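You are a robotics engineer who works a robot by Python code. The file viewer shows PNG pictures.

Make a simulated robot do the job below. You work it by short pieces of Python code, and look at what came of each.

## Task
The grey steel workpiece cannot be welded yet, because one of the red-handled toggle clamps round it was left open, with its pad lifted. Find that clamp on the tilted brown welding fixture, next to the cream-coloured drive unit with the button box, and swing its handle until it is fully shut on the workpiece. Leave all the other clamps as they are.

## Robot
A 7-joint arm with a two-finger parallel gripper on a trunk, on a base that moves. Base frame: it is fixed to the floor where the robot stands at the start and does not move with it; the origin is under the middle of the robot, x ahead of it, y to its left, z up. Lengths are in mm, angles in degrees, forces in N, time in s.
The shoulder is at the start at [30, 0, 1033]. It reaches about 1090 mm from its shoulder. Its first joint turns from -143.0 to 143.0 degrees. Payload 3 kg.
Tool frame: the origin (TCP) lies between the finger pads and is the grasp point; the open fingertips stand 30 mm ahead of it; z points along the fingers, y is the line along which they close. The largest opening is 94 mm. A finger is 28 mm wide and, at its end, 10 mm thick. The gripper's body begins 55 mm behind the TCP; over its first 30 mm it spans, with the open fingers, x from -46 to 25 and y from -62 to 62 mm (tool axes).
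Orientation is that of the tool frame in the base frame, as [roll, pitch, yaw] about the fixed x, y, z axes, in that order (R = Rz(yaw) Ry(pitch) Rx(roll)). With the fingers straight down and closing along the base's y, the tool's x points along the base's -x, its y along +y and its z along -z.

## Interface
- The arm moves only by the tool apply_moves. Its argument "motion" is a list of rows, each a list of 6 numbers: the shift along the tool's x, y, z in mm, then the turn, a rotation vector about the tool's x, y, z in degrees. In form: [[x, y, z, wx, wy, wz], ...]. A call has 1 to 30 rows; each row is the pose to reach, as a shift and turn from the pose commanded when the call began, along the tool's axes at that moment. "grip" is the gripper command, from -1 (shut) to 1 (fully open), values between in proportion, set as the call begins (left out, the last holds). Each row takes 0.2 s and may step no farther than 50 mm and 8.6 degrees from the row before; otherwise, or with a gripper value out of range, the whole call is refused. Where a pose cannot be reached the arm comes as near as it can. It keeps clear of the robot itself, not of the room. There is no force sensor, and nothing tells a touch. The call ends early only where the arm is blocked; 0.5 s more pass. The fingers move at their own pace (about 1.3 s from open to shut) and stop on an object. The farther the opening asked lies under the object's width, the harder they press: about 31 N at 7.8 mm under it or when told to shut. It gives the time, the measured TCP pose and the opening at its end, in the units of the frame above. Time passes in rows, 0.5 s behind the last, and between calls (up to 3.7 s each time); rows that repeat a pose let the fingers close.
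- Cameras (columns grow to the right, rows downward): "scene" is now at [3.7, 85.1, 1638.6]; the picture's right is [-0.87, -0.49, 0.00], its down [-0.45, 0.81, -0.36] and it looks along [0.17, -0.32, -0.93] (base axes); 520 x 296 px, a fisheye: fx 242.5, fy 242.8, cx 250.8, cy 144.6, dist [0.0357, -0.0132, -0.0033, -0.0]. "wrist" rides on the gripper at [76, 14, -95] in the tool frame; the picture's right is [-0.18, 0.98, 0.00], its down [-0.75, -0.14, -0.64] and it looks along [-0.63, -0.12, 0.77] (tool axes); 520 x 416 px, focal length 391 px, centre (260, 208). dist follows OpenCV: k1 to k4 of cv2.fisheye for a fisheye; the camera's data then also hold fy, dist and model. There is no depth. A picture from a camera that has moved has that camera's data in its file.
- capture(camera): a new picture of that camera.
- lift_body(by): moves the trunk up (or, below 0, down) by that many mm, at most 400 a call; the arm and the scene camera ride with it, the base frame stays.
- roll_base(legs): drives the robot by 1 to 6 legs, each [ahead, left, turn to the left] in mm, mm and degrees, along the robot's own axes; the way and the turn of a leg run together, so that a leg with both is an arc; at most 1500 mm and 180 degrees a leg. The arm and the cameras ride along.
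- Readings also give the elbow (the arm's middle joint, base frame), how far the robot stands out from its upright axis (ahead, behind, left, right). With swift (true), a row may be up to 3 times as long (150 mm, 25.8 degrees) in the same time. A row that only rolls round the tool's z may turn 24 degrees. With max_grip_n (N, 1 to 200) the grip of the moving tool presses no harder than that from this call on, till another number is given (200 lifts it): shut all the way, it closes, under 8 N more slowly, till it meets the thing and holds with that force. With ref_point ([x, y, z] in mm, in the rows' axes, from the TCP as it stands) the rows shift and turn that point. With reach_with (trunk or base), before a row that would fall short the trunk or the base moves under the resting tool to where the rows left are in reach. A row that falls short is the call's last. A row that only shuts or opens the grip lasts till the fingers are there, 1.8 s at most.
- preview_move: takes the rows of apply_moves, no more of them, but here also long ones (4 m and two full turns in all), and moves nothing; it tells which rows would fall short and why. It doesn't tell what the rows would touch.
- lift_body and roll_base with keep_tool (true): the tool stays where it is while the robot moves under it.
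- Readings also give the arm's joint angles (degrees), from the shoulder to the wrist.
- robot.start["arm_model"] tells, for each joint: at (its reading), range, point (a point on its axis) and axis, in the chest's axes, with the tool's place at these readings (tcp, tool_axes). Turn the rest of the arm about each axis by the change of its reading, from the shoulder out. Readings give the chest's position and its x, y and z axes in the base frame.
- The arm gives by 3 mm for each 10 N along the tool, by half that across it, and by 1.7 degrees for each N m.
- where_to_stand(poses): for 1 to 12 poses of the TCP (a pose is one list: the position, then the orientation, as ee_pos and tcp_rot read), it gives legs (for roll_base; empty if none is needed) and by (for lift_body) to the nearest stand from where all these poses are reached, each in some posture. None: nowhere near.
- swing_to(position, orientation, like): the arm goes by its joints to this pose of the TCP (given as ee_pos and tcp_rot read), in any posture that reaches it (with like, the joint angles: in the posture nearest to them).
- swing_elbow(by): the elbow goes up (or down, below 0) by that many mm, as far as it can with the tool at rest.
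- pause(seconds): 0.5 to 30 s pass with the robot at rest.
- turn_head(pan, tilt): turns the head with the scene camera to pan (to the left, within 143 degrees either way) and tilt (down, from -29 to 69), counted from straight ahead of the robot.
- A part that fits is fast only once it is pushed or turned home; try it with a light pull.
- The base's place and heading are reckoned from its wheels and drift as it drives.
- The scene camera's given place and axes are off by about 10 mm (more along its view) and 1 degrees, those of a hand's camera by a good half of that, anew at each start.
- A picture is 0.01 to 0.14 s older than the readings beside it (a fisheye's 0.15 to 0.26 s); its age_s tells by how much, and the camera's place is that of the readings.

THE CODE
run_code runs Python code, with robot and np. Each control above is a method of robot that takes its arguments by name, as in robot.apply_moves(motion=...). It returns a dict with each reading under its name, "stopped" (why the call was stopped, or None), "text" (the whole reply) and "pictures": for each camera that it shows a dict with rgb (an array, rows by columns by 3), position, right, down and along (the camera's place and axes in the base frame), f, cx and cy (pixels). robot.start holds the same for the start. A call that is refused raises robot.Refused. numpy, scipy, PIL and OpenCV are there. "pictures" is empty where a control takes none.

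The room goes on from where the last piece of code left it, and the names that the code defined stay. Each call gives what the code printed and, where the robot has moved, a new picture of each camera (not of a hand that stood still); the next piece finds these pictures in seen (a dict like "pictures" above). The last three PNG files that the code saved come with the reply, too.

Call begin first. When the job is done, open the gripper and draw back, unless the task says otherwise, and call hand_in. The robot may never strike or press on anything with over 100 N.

Request:
begin()

```text
The code runs in /workdir/runs/start0.
time_s: 0.0
ee_pos: [536.9, -197.8, 1025.1]
tcp_rot: [-180.0, 0.0, 180.0]
opening: 93.9
joint angles: [21.2, 13.8, 0.2, 21.3, -0.2, 17.8, -21.3]
elbow: [380.6, -138.9, 1420.4]
trunk travel left (down, up): [-125.0, 265.0]
robot x, y, heading: [-1.8, -0.6, 0.0]
stands out: [600.0, 296.0, 270.0, 266.0]
chest position: [2.8, -1.4, 1117.7]
chest axes: [[1.0, 0.0, -0.0024], [0.0, 1.0, 0.0008], [0.0024, -0.0008, 1.0]]
head pan, tilt: [-60.9, 68.8]
at 0 s; pictures: scene, wrist
```

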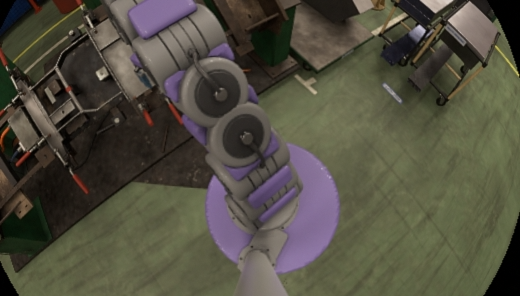

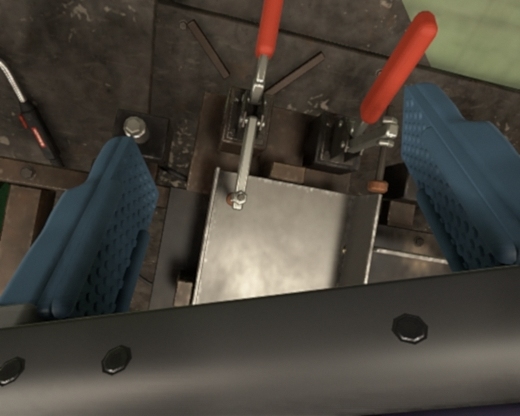

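```python
from PIL import Image
import json
s=robot.start
for k,v in s.items():
    if k not in('pictures','text'): print(k,v)
for c,p in s['pictures'].items():
    print(c,{k:v for k,v in p.items() if k!='rgb'})
def save(p,name,sc=2,box=None):
    im=Image.fromarray(p['rgb'])
    if box: im=im.crop(box)
    im=im.resize((int(im.width*sc),int(im.height*sc)),Image.LANCZOS); im.save(name)
save(s['pictures']['scene'],'s.png',3)
save(s['pictures']['wrist'],'w.png',2)
```

```text
stopped None
time_s 0.0
ee_pos [536.9, -197.8, 1025.1]
tcp_rot [-180.0, 0.0, 180.0]
opening 93.9
joint angles [21.2, 13.8, 0.2, 21.3, -0.2, 17.8, -21.3]
elbow [380.6, -138.9, 1420.4]
trunk travel left (down, up) [-125.0, 265.0]
robot x, y, heading [-1.8, -0.6, 0.0]
stands out [600.0, 296.0, 270.0, 266.0]
chest position [2.8, -1.4, 1117.7]
chest axes [[1.0, 0.0, -0.0024], [0.0, 1.0, 0.0008], [0.0024, -0.0008, 1.0]]
head pan, tilt [-60.9, 68.8]
arm_model {'at': [21.25, 13.75, 0.15, 21.32, -0.25, 17.79, -21.32], 'range': [[-141.0, 141.0], [-24.0, 37.0], [-36.0, 36.0], [-17.0, 37.0], [-164.0, 164.0], [-39.0, 39.0], [-172.0, 172.0]], 'point': [[27.5, 0.8, -84.1], [71.5, -16.3, 127.8], [155.0, -49.0, 230.5], [377.2, -136.6, 303.1], [428.4, -156.5, 262.6], [530.9, -196.4, 106.3], [531.1, -196.5, 46.3]], 'axis': [[0.0024, -0.0008, -1.0], [1.0872, 2.7961, 0.0005], [1.4044, -0.5458, -1.3152], [1.4625, 3.723, 0.0165], [0.7501, -0.292, -0.5934], [1.0898, 2.7951, 0.002], [0.004, -0.0008, -1.0]], 'slides': [False, False, False, False, False, False, False], 'tcp': [531.7, -196.6, -88.7], 'tool_axes': [[-1.0, -0.0003, -0.004], [-0.0003, 1.0, -0.0008], [0.004, -0.0008, -1.0]]}
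scene {'position': array([   3.7,   85.1, 1638.6]), 'right': array([-0.874 , -0.4859,  0.0017]), 'down': array([-0.4538,  0.8149, -0.3606]), 'along': array([ 0.1738, -0.316 , -0.9327]), 'f': 242.5, 'cx': 250.8, 'cy': 144.6, 'fy': 242.8, 'dist': array([ 0.0357, -0.0132, -0.0033, -0.    ]), 'model': 'fisheye', 'age_s': 0.219}
wrist {'position': array([ 460.8, -183.8, 1121. ]), 'right': array([0.1844, 0.9829, 0.0016]), 'down': array([ 0.7538, -0.1425,  0.6416]), 'along': array([ 0.6308, -0.1171, -0.7671]), 'f': 390.7, 'cx': 260.0, 'cy': 208.0, 'age_s': 0.091}
at 0 s; pictures: s.png, w.png
```

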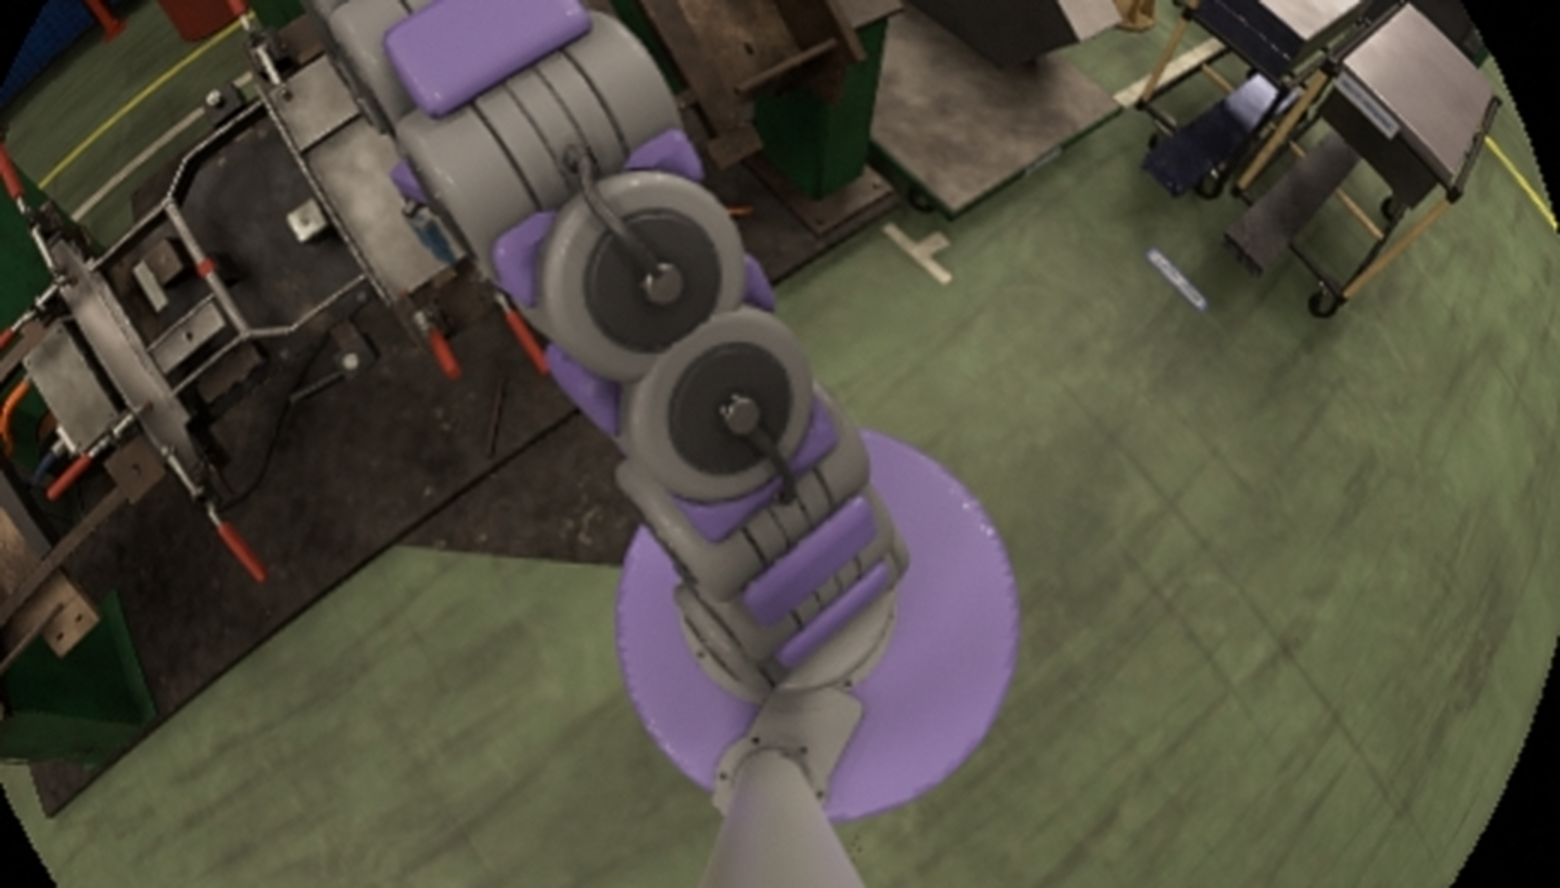

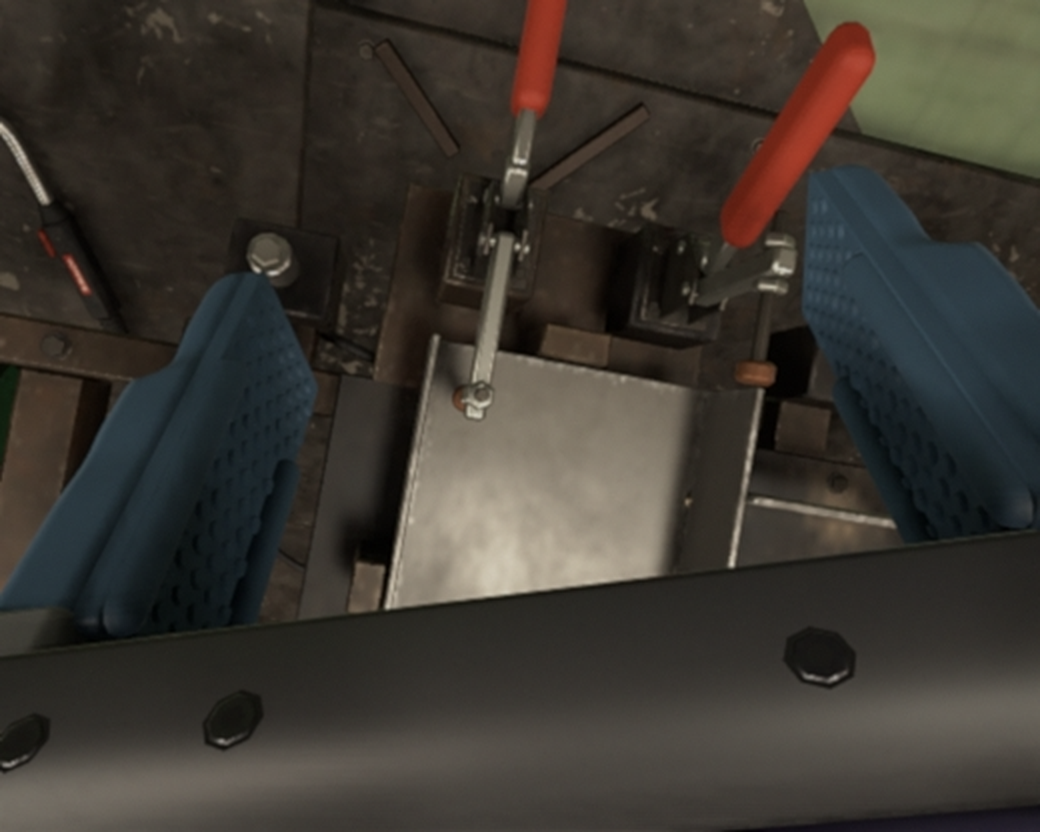

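```python
r=robot.turn_head(pan=0,tilt=45)
p=robot.capture(camera='scene')['pictures']['scene']; save(p,'a.png',3); A0=p
r=robot.turn_head(pan=-40,tilt=40)
p=robot.capture(camera='scene')['pictures']['scene']; save(p,'b.png',3); A1=p
r=robot.turn_head(pan=35,tilt=45)
p=robot.capture(camera='scene')['pictures']['scene']; save(p,'c.png',3); A2=p
print(r['text'])
```

```text
time_s: 5.0
ee_pos: [537.2, -198.1, 1025.2]
tcp_rot: [179.9, -0.1, 180.0]
opening: 93.9
joint angles: [21.3, 13.8, 0.2, 21.3, -0.3, 17.8, -21.3]
elbow: [380.8, -138.4, 1420.1]
trunk travel left (down, up): [-125.0, 265.0]
robot x, y, heading: [-1.8, -0.6, 0.0]
stands out: [601.0, 296.0, 270.0, 266.0]
chest position: [2.8, -1.3, 1117.7]
chest axes: [[1.0, 0.0, -0.0024], [0.0, 1.0, 0.0007], [0.0024, -0.0007, 1.0]]
head pan, tilt: [35.0, 44.9]
at 5 s; pictures: scene, wrist, a.png, b.png, c.png
```

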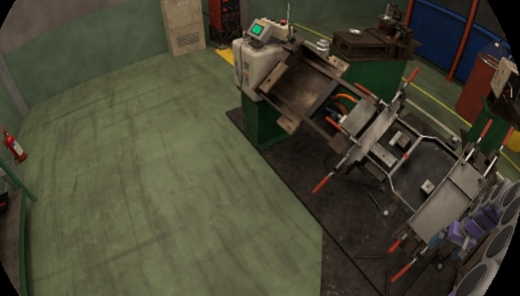

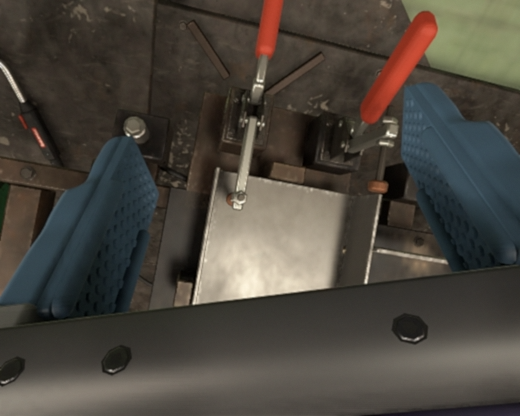

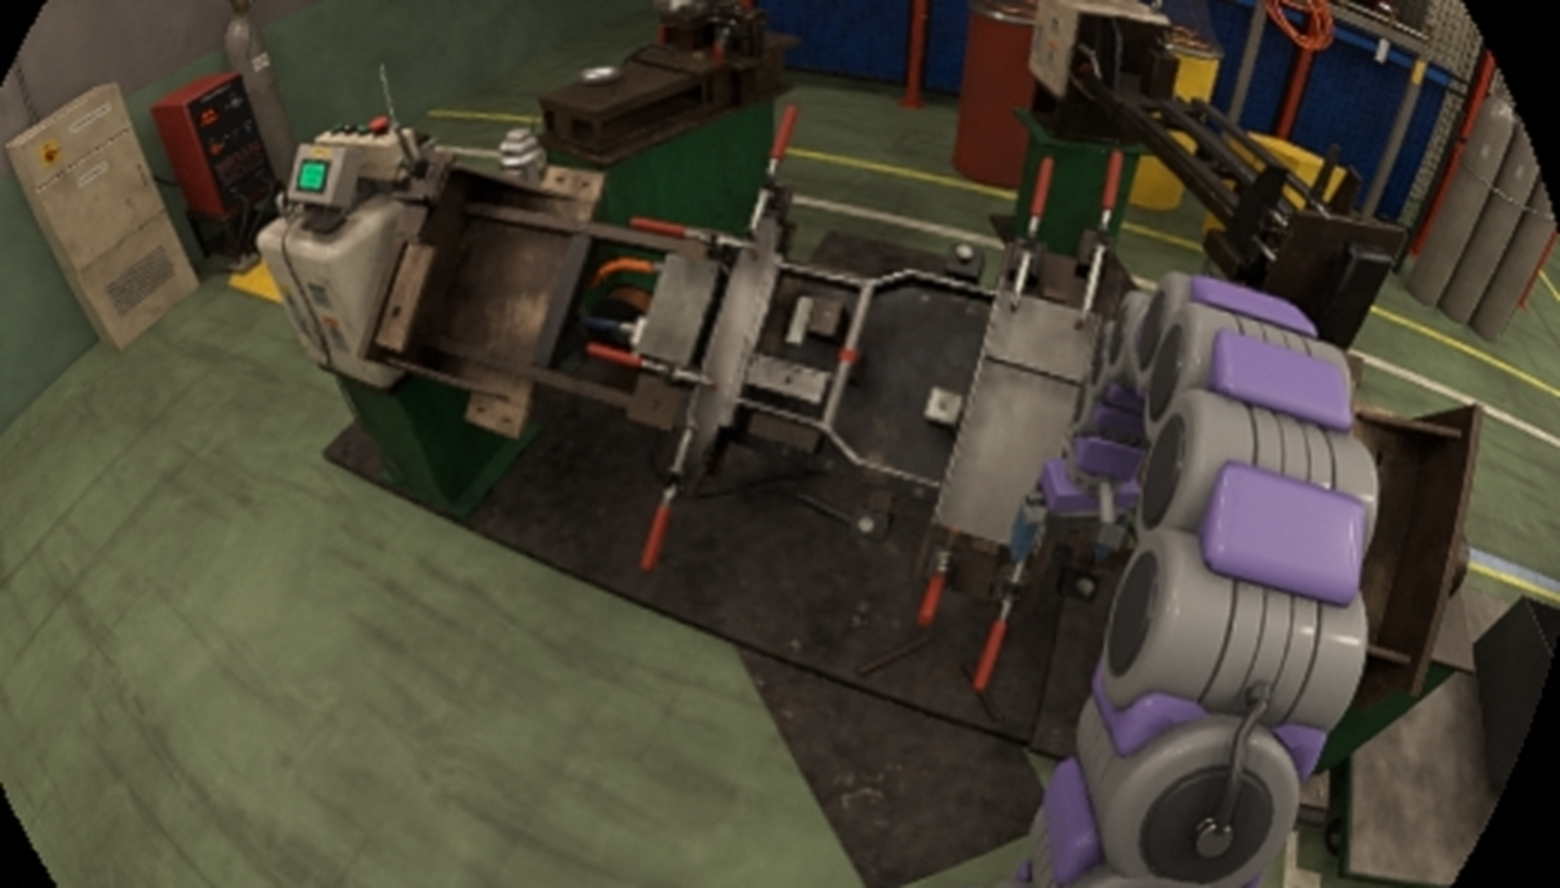

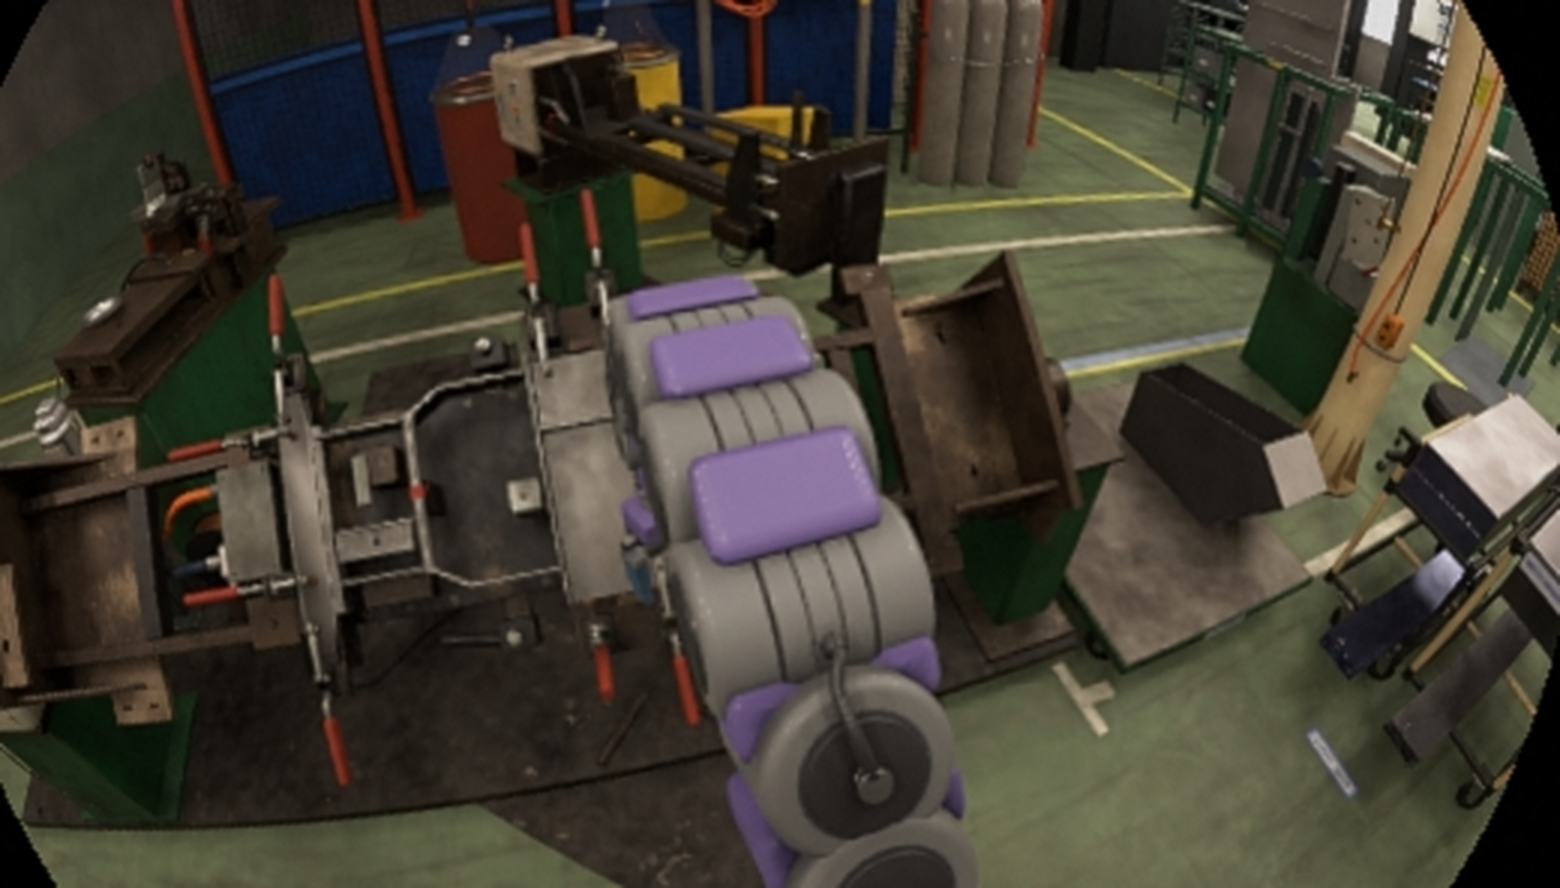

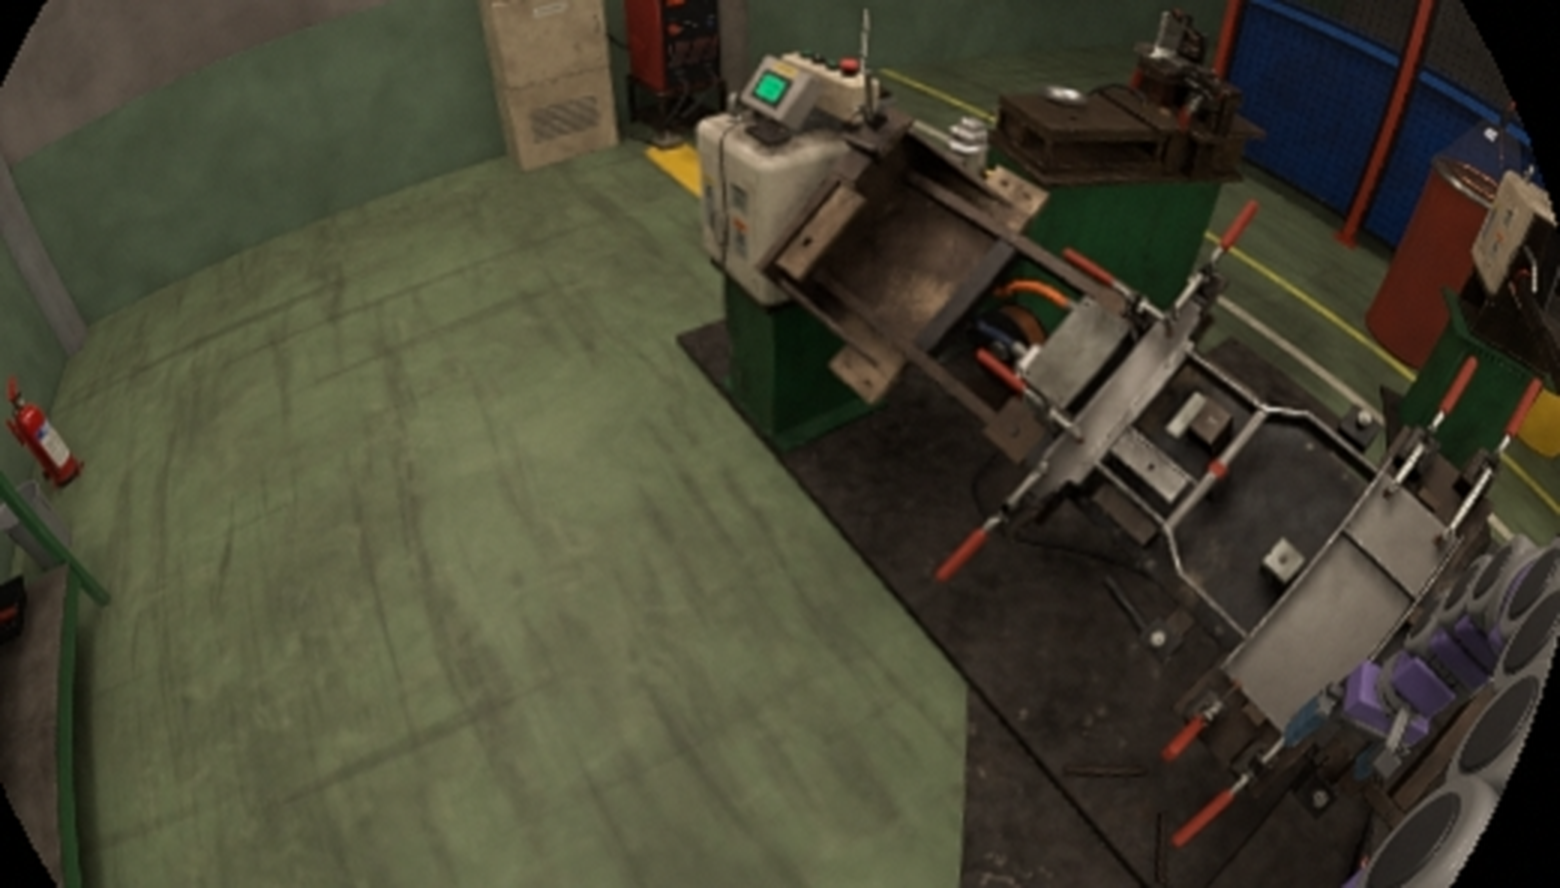

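```python
import cv2
from scipy.spatial.transform import Rotation as Rot
np.set_printoptions(precision=2,suppress=True)
def ray(p,u,v):
    if p.get('model')=='fisheye':
        K=np.array([[p['f'],0,p['cx']],[0,p['fy'],p['cy']],[0,0,1]])
        x,y=cv2.fisheye.undistortPoints(np.array([[[u,v]]],float),K,np.array(p['dist'],float))[0,0]
    else:
        x=(u-p['cx'])/p['f'];y=(v-p['cy'])/p['f']
    d=x*np.array(p['right'])+y*np.array(p['down'])+np.array(p['along'])
    return np.array(p['position'],float),d/np.linalg.norm(d)
def proj(p,X):
    X=np.atleast_2d(X)-p['position']
    c=np.stack([X@p['right'],X@p['down'],X@p['along']],1)
    if p.get('model')=='fisheye':
        K=np.array([[p['f'],0,p['cx']],[0,p['fy'],p['cy']],[0,0,1]])
        return cv2.fisheye.projectPoints(c[None].astype(float),np.zeros(3),np.zeros(3),K,np.array(p['dist'],float))[0][0]
    return np.stack([p['cx']+p['f']*c[:,0]/c[:,2],p['cy']+p['f']*c[:,1]/c[:,2]],1)
def tri(obs):
    A=np.zeros((3,3));b=np.zeros(3);rs=[]
    for p,u,v in obs:
        o,d=ray(p,u,v);M=np.eye(3)-np.outer(d,d);A+=M;b+=M@o;rs.append((o,M))
    X=np.linalg.solve(A,b)
    return X,np.array([np.linalg.norm(M@(X-o)) for o,M in rs])
W0=s['pictures']['wrist'];S0=s['pictures']['scene']
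print('tip',tri([(W0,426,22),(A0,927/3,618/3),(A2,1172/3,752/3)]))
print('redbase',tri([(W0,370,115),(A0,940/3,575/3),(A2,1200/3,722/3)]))
print('shut redbase',tri([(W0,265,53),(A0,1000/3,625/3),(A2,1228/3,795/3)]))
print('corner',tri([(W0,381,196),(A0,937/3,520/3),(A2,1225/3,668/3)]))
print(A0['position'],A1['position'],A2['position'])
```

```text
tip (array([551.  , -89.55, 850.13]), array([1.86, 6.36, 8.08]))
redbase (array([ 623.42, -121.83,  834.32]), array([5.11, 1.71, 6.78]))
shut redbase (array([ 556.87, -200.5 ,  814.08]), array([4.71, 7.99, 3.59]))
corner (array([ 690.04, -121.1 ,  869.35]), array([12.61,  1.97, 10.98]))
[  66.   138.8 1670.9] [  48.    76.5 1679.1] [  49.4  191.7 1671. ]
at 5 s; pictures: none, as the robot has not moved
```

```python
state={'r':r}
def RM(rpy): return Rot.from_euler('xyz',rpy,degrees=True).as_matrix()
def RPY(R): return Rot.from_matrix(R).as_euler('xyz',degrees=True)
cmd={'p':np.array(r['ee_pos']),'R':RM(r['tcp_rot'])}
def rows_for(poses):
    p0,R0=cmd['p'],cmd['R']
    return [list(map(float,np.r_[R0.T@(p-p0),Rot.from_matrix(R0.T@R).as_rotvec(degrees=True)])) for p,R in poses]
def interp(p0,R0,p1,R1,step=30,ang=6):
    rv=Rot.from_matrix(R0.T@R1).as_rotvec()
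    n=int(max(1,np.ceil(np.linalg.norm(p1-p0)/step),np.ceil(np.degrees(np.linalg.norm(rv))/ang)))
    return [(p0+(p1-p0)*i/n,R0@Rot.from_rotvec(rv*i/n).as_matrix()) for i in range(1,n+1)]
def brief(r):
    print('t',r['time_s'],'pos',r['ee_pos'],'rot',r['tcp_rot'],'open',r['opening'],'J',r['joint angles'],'stopped',r['stopped'])
def run(poses,**kw):
    while poses:
        ch,poses=poses[:30],poses[30:]
        r=robot.apply_moves(motion=rows_for(ch),**kw)
        state['r']=r
        e=np.linalg.norm(np.array(r['ee_pos'])-ch[-1][0])
        if r['stopped']:
            cmd['p']=np.array(r['ee_pos']);cmd['R']=RM(r['tcp_rot']);print(r['text']);break
        cmd['p'],cmd['R']=ch[-1]
    brief(r);print('err',np.array(r['ee_pos'])-ch[-1][0], Rot.from_matrix(RM(r['tcp_rot'])@ch[-1][1].T).as_rotvec(degrees=True))
    return r
def goto(p,R=None,step=30,ang=6,**kw):
    R=cmd['R'] if R is None else R
    return run(interp(cmd['p'],cmd['R'],np.array(p,float),R,step,ang),**kw)
def cap(c='wrist'): return robot.capture(camera=c)['pictures'][c]
def Rz(a): return Rot.from_euler('z',a,degrees=True).as_matrix()
Rdown=RM([180,0,180])
r=goto([500,-90,1030],Rdown)
print(r['text'])
W1=cap();save(W1,'a.png',2)
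r=goto([470,-20,1030],Rz(-20)@Rdown)
W2=cap();save(W2,'b.png',2)
```

```text
t 6.9 pos [496.8, -89.3, 1030.2] rot [-179.8, 0.0, 180.0] open 93.9 J [12.4, 10.4, -2.2, 26.1, 5.2, 14.7, -13.9] stopped None
err [-3.2  0.7  0.2] [-0.2  0.   0. ]
time_s: 6.9
ee_pos: [496.8, -89.3, 1030.2]
tcp_rot: [-179.8, 0.0, 180.0]
opening: 93.9
joint angles: [12.4, 10.4, -2.2, 26.1, 5.2, 14.7, -13.9]
elbow: [356.4, -56.9, 1443.6]
joints allow a turn about the tool's z of: [210.0, -190.0]
trunk travel left (down, up): [-125.0, 265.0]
robot x, y, heading: [-1.7, -0.7, 0.0]
stands out: [557.0, 296.0, 270.0, 266.0]
chest position: [2.1, 0.2, 1118.3]
chest axes: [[1.0, 0.0, -0.002], [0.0, 1.0, 0.0], [0.002, 0.0, 1.0]]
head pan, tilt: [35.0, 44.9]
t 8.3 pos [468.0, -18.8, 1032.7] rot [-179.6, 0.0, 160.2] open 93.9 J [6.0, 8.7, -6.4, 28.4, 17.1, 13.6, 6.3] stopped None
err [-2.   1.2  2.7] [-0.38  0.14  0.2 ]
at 8 s; pictures: scene, wrist, a.png, b.png
```

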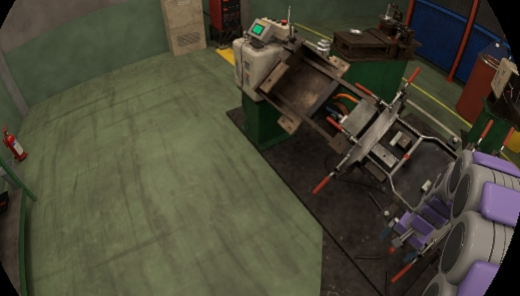

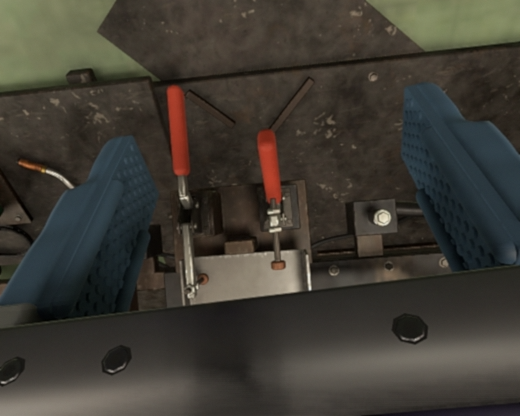

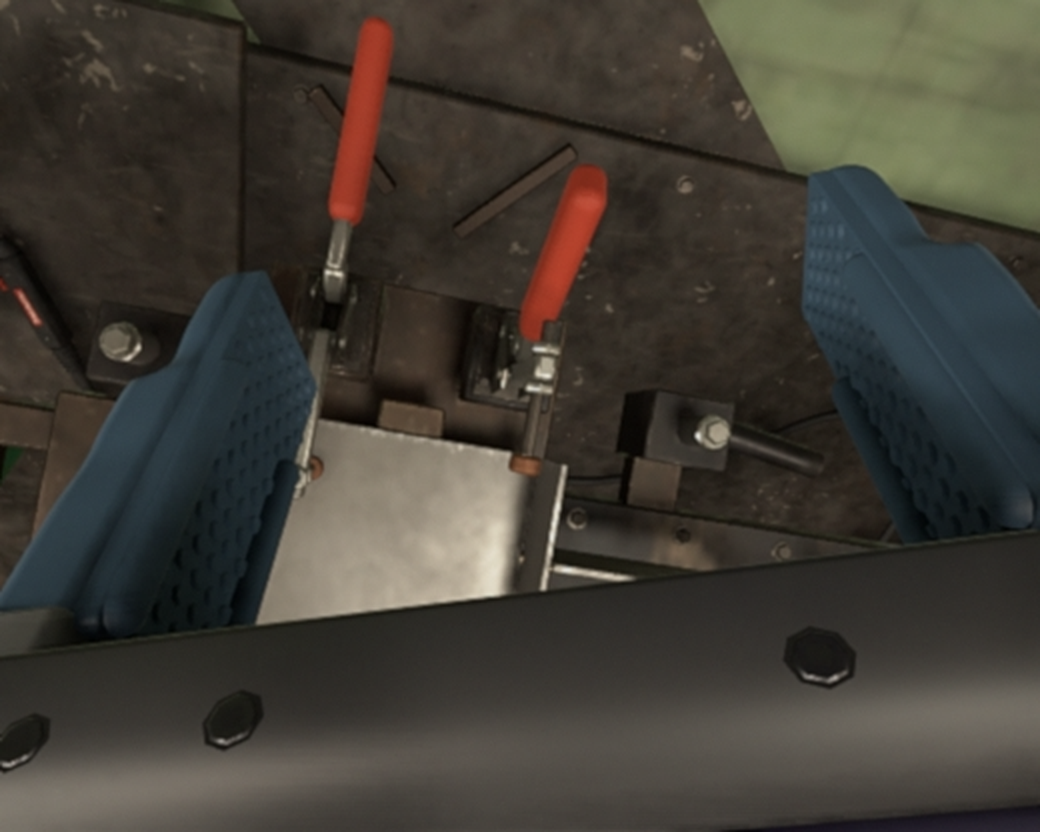

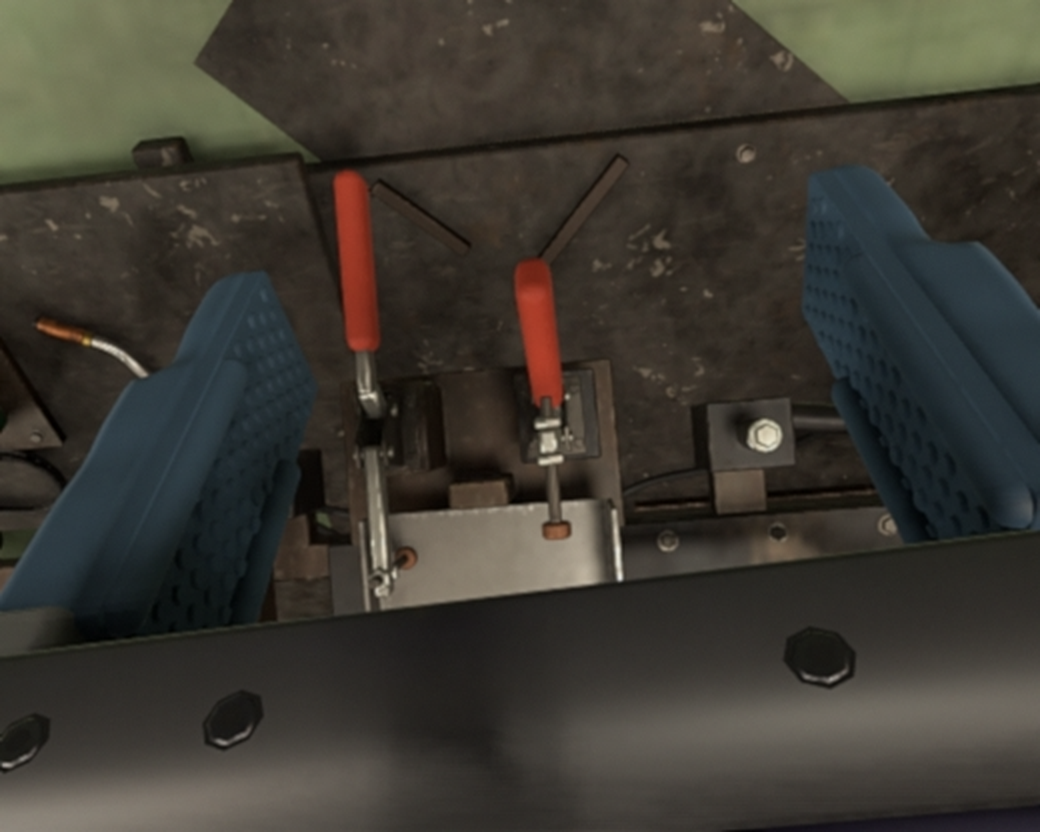

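```python
def T(name,*o):
    X,e=tri([(p,u/2,v/2) for p,u,v in o]);print(name,X,e);return X
T('open tip',(W0,850,45),(W1,587,185),(W2,533,277))
T('open redbase',(W0,742,228),(W1,538,322),(W2,547,395))
T('open pad',(W0,755,374),(W1,526,464),(W2,556,530))
T('open nut',(W0,780,262),(W1,545,368),(W2,548,443))
T('shut tip',(W1,376,33),(W2,349,184))
T('shut redbase',(W0,530,103),(W1,346,213),(W2,364,342))
T('shut pad',(W0,466,398),(W1,314,467),(W2,405,558))
T('shut nut',(W0,482,396),(W2,380,580))
T('corner',(W0,763,390),(W1,567,466),(W2,614,520))
T('bolt',(W1,713,433),(W2,765,436))
```

```text
open tip [568.63 -72.11 793.82] [0.65 0.62 1.  ]
open redbase [ 651.04 -109.    771.67] [0.31 1.2  1.03]
open pad [ 679.42 -120.68  849.35] [0.27 0.32 0.13]
open nut [ 641.7  -104.57  825.02] [0.67 0.27 0.83]
shut tip [ 519.18 -173.33  666.57] [0.89 0.89]
shut redbase [ 587.82 -201.91  731.12] [0.88 0.65 0.78]
shut pad [ 727.74 -264.01  774.07] [0.58 0.97 0.47]
shut nut [ 684.29 -243.51  830.74] [0.24 0.24]
corner [ 724.77 -106.22  809.16] [1.48 2.06 2.99]
bolt [775.38 -13.65 740.92] [0.12 0.12]
at 8 s; pictures: none, as the robot has not moved
```

```python
ang=np.radians(-23.5)
h=np.array([np.cos(ang),np.sin(ang),0]);a=np.array([-np.sin(ang),np.cos(ang),0]);z=np.array([0,0,1.])
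# camera in tool frame from readings
r=state['r'];Rt=RM(r['tcp_rot'])
Ct=Rt.T@(W2['position']-r['ee_pos']);CR=Rt.T@np.stack([W2['right'],W2['down'],W2['along']],1)
print(Ct,CR)
def nrm(v): v=np.array(v,float);return v/np.linalg.norm(v)
def look(X,d,D,xhint,uv=(280,130)):
    d=nrm(d);dt=nrm(CR@np.array([(uv[0]-260)/390.7,(uv[1]-208)/390.7,1]))
    xt=nrm(np.array([1,0,0])-dt*dt[0]);xb=nrm(xhint-d*(d@xhint))
    R=np.stack([d,xb,np.cross(d,xb)],1)@np.stack([dt,xt,np.cross(dt,xt)],1).T
    return X-d*D-R@Ct,R
def prev(poses):
    r=robot.preview_move(motion=rows_for(poses));print(r['text'])
Xc=np.array([660,-112,770.])
for d,D,xh in [(-a*0.7-z*0.6+h*0.3,280,-h),(-a*0.9-z*0.4+h*0.2,280,-h),(-a*0.9-z*0.4+h*0.1,280,z),(-a*0.8-z*0.5+h*0.2,280,-h+z)]:
    p,R=look(Xc,d,D,xh);print(p,RPY(R),'z',R[:,2]);prev([(p,R)])
```

```text
[ 75.47  15.32 -94.01] [[-0.18 -0.75 -0.63]
 [ 0.98 -0.14 -0.12]
 [ 0.   -0.64  0.77]]
[677.89   4.24 882.16] [-132.65   -6.91  148.38] z [-0.46 -0.58 -0.67]
would fall short: row 1 (row 1: joint 6 at its end (1 is at the shoulder); short by 40.0 mm and 7.0 degrees; no clear posture reaches the last pose from here; it does with the base 100.0 mm ahead and 0.0 to the left; it does with the tool turned by [6.0, -12.0, 7.0] degrees about the base axes; with reach_with the robot looks for a place from which the rows are in reach)
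[706.5   23.99 845.86] [-115.55   -6.89  140.71] z [-0.61 -0.67 -0.43]
would fall short: row 1 (row 1: joint 6 at its end (1 is at the shoulder); short by 102.0 mm and 23.0 degrees; no clear posture reaches the last pose from here; it does with the base 200.0 mm ahead and 0.0 to the left; with reach_with the robot looks for a place from which the rows are in reach)
[716.52  33.29 815.91] [ -2.54 -85.16  72.84] z [-0.34 -0.94  0.08]
would fall short: row 1 (row 1: joint 6 at its end (1 is at the shoulder); short by 176.0 mm and 65.0 degrees; no clear posture reaches the last pose from here; it does with the base 300.0 mm ahead and 0.0 to the left; with reach_with the robot looks for a place from which the rows are in reach)
[705.95  21.63 850.28] [-109.5   -44.39  159.49] z [-0.55 -0.8  -0.24]
would fall short: row 1 (row 1: joint 6 at its end (1 is at the shoulder); short by 120.0 mm and 32.0 degrees; no clear posture reaches the last pose from here; it does with the base 300.0 mm ahead and 0.0 to the left; with reach_with the robot looks for a place from which the rows are in reach)
at 8 s; pictures: scene, wrist
```

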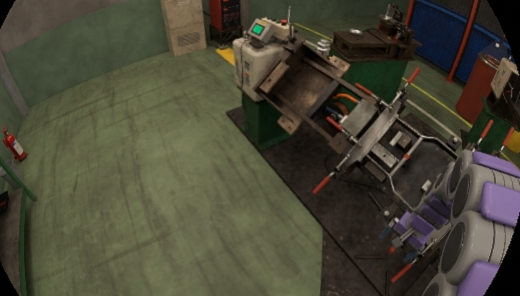

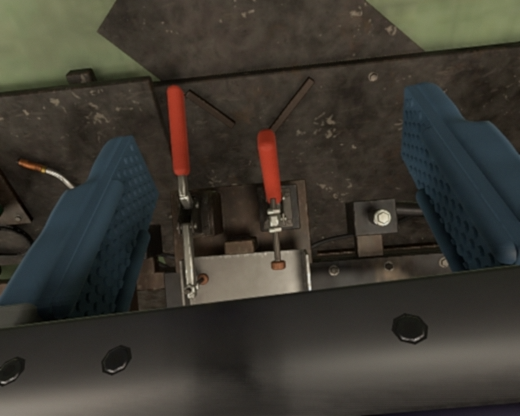

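```python
tl=np.radians(41);u=h*np.cos(tl)+z*np.sin(tl);n=-h*np.sin(tl)+z*np.cos(tl)
O=np.array([650,-109,772.])
def F(X): X=np.array(X)-O;return np.array([X@u,X@a,X@n])
for d,D,xh in [(-a*0.75-z*0.55+h*0.35,300,-z),(-a*0.85-z*0.4+h*0.35,300,-z),(-a*0.85-z*0.3+h*0.45,280,-z),(-a*0.9-z*0.35+h*0.2,280,-z)]:
    p,R=look(Xc,d,D,xh);print(p,RPY(R),'z',R[:,2],'F tip',F(p+30*R[:,2]),'F cam',F(p+R@Ct));prev([(p,R)])
```

```text
[645.18  26.7  887.42] [177.46  27.72  91.52] z [ 0.06 -0.46 -0.88] F tip [ 19.5  110.45 100.82] F cam [ 35.7  227.66 186.32]
every row is in reach
[651.94  45.65 861.24] [177.46  37.81  88.88] z [ 0.03 -0.61 -0.79] F tip [  4.02 126.11  83.38] F cam [  6.   255.6  150.74]
every row is in reach
[637.6   34.01 837.77] [177.46  44.    94.4 ] z [ 0.1  -0.69 -0.72] F tip [-14.37 108.42  71.08] F cam [-33.18 237.47 136.67]
every row is in reach
[676.26  30.44 846.55] [177.46  40.54  79.03] z [-0.08 -0.65 -0.76] F tip [ 14.35 119.62  56.12] F cam [ 28.85 256.77 103.94]
every row is in reach
at 8 s; pictures: scene, wrist
```

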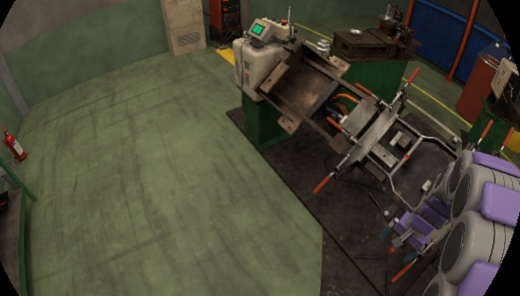

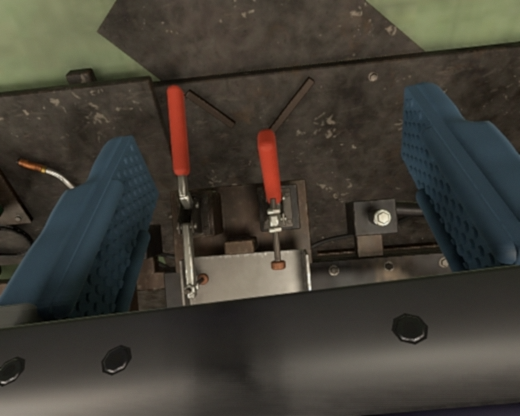

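```python
robot.turn_head(pan=0,tilt=55)
p,R=look(Xc,-a*0.75-z*0.55+h*0.35,300,-z)
r=goto(p+np.array([-50,0,90]),R)
r=goto(p,R)
W3=cap();save(W3,'a.png',2)
save(cap('scene'),'b.png',3)
```

```text
t 12.7 pos [592.3, 27.8, 979.2] rot [177.1, 27.8, 91.2] open 93.9 J [19.6, 15.9, -30.8, 15.8, 12.0, 21.0, 111.8] stopped None
err [-2.88  1.1   1.78] [-0.07 -0.32 -0.15]
t 13.9 pos [643.4, 26.0, 887.6] rot [177.4, 28.1, 91.3] open 93.9 J [23.1, 24.2, -28.0, 10.4, -12.2, 23.4, 123.6] stopped None
err [-1.78 -0.7   0.18] [-0.38 -0.06 -0.19]
at 14 s; pictures: scene, wrist, a.png, b.png
```

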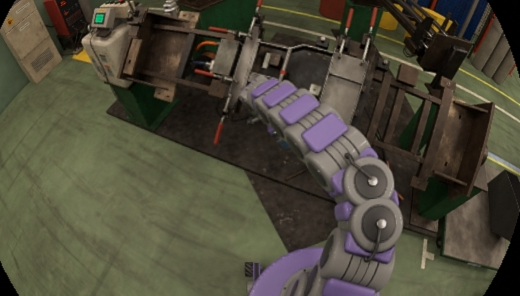

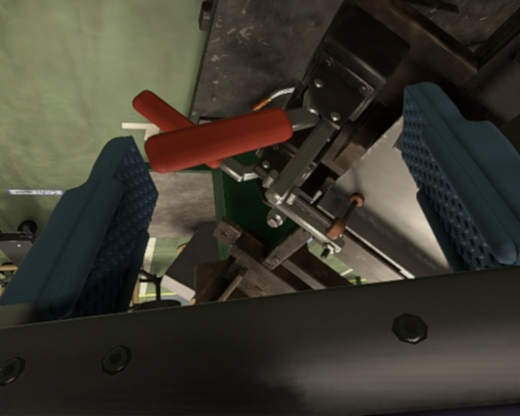

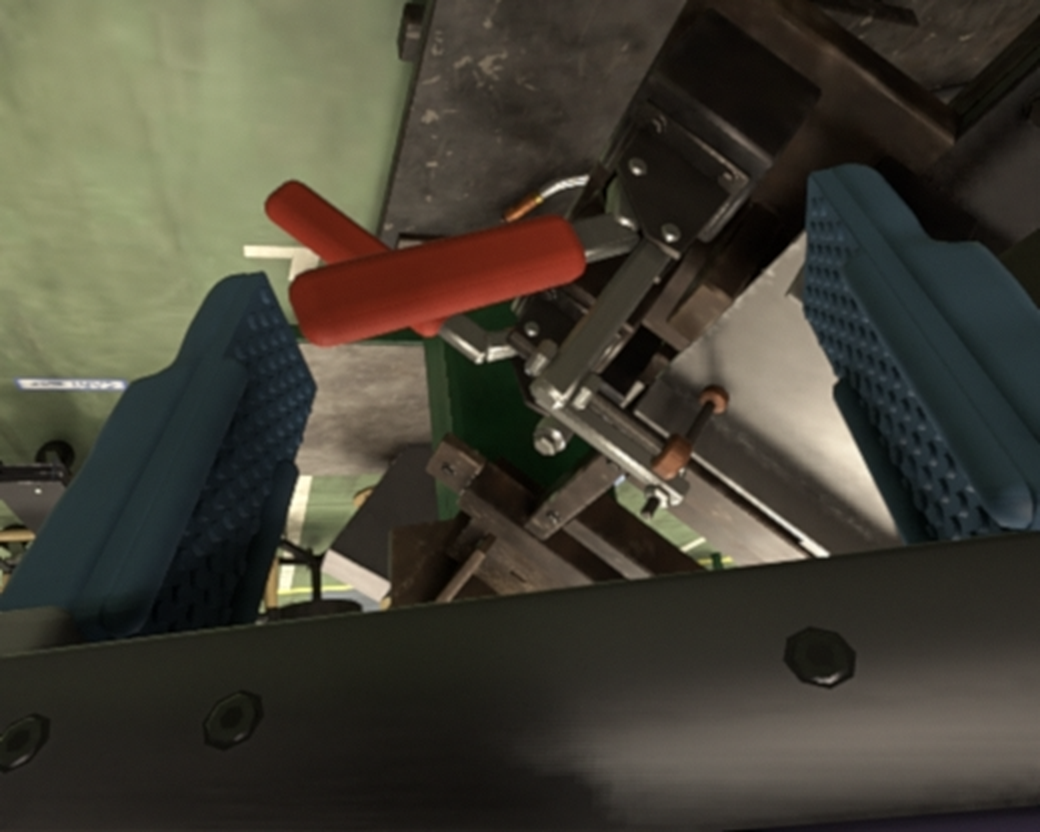

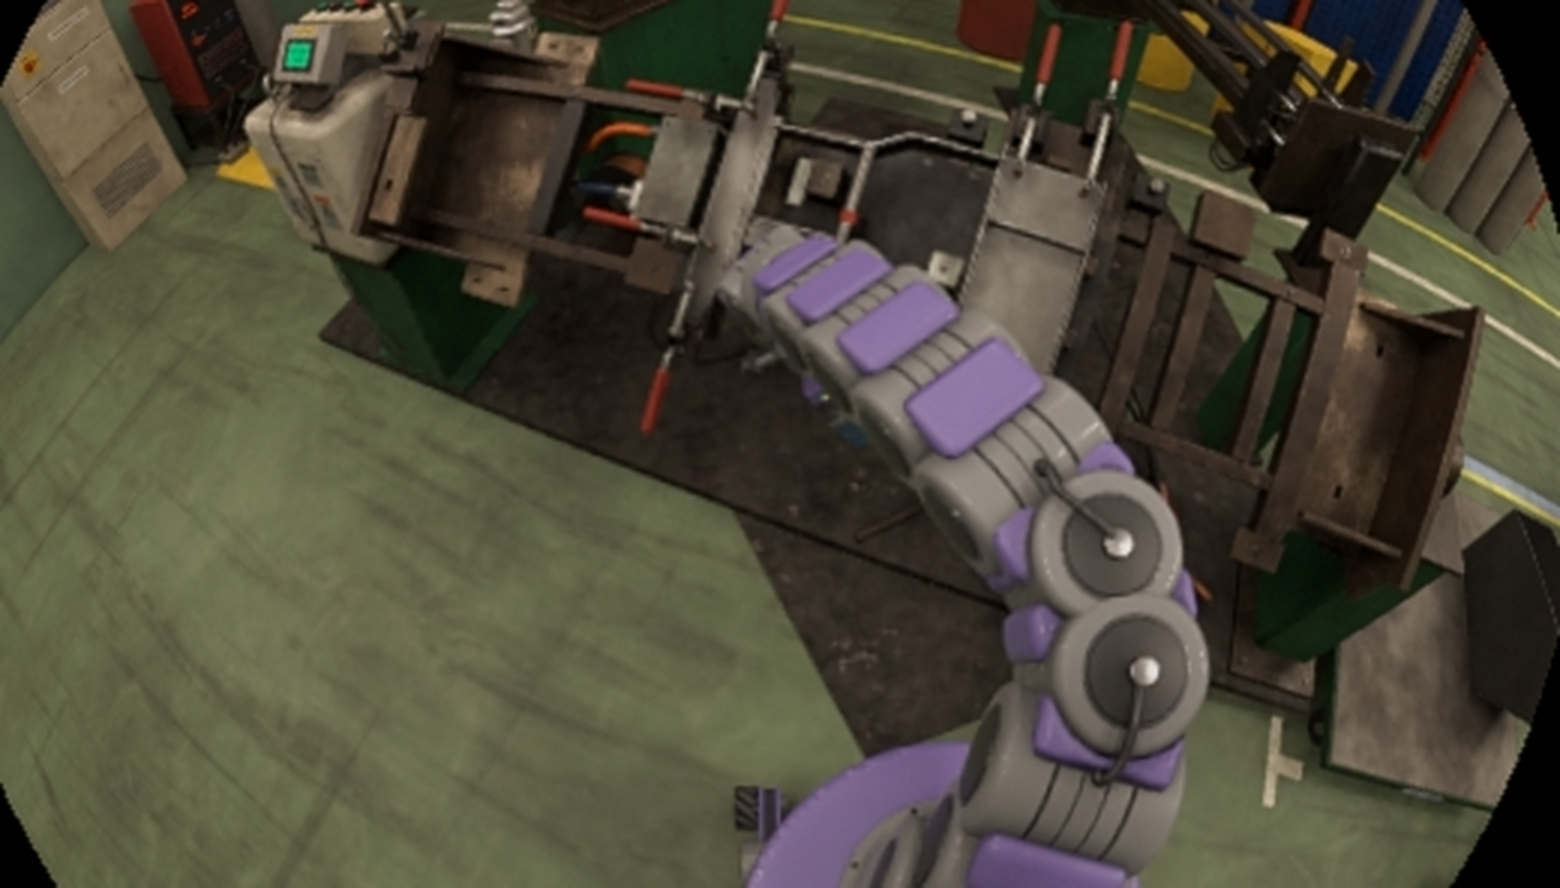

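```python
p,R=look(Xc,-a*0.85-z*0.3+h*0.45,280,-z)
r=goto(p,R)
W4=cap()
def up(p,name,sc=2,box=None,gam=0.7,flip=False):
    x=(255*(p['rgb']/255.)**gam).astype(np.uint8)
    im=Image.fromarray(x)
    if box: im=im.crop(box)
    im=im.resize((int(im.width*sc),int(im.height*sc)),Image.BICUBIC)
    if flip: im=im.rotate(180)
    im.save(name)
up(W4,'a.png',4,(120,30,420,280));up(W3,'b.png',4,(120,30,420,280))
```

```text
t 14.9 pos [636.8, 35.4, 840.9] rot [177.0, 44.2, 94.0] open 93.9 J [17.5, 29.3, -27.5, 8.8, -36.3, 27.5, 135.5] stopped None
err [-0.8   1.39  3.13] [-0.17 -0.34 -0.08]
at 15 s; pictures: scene, wrist, a.png, b.png
```

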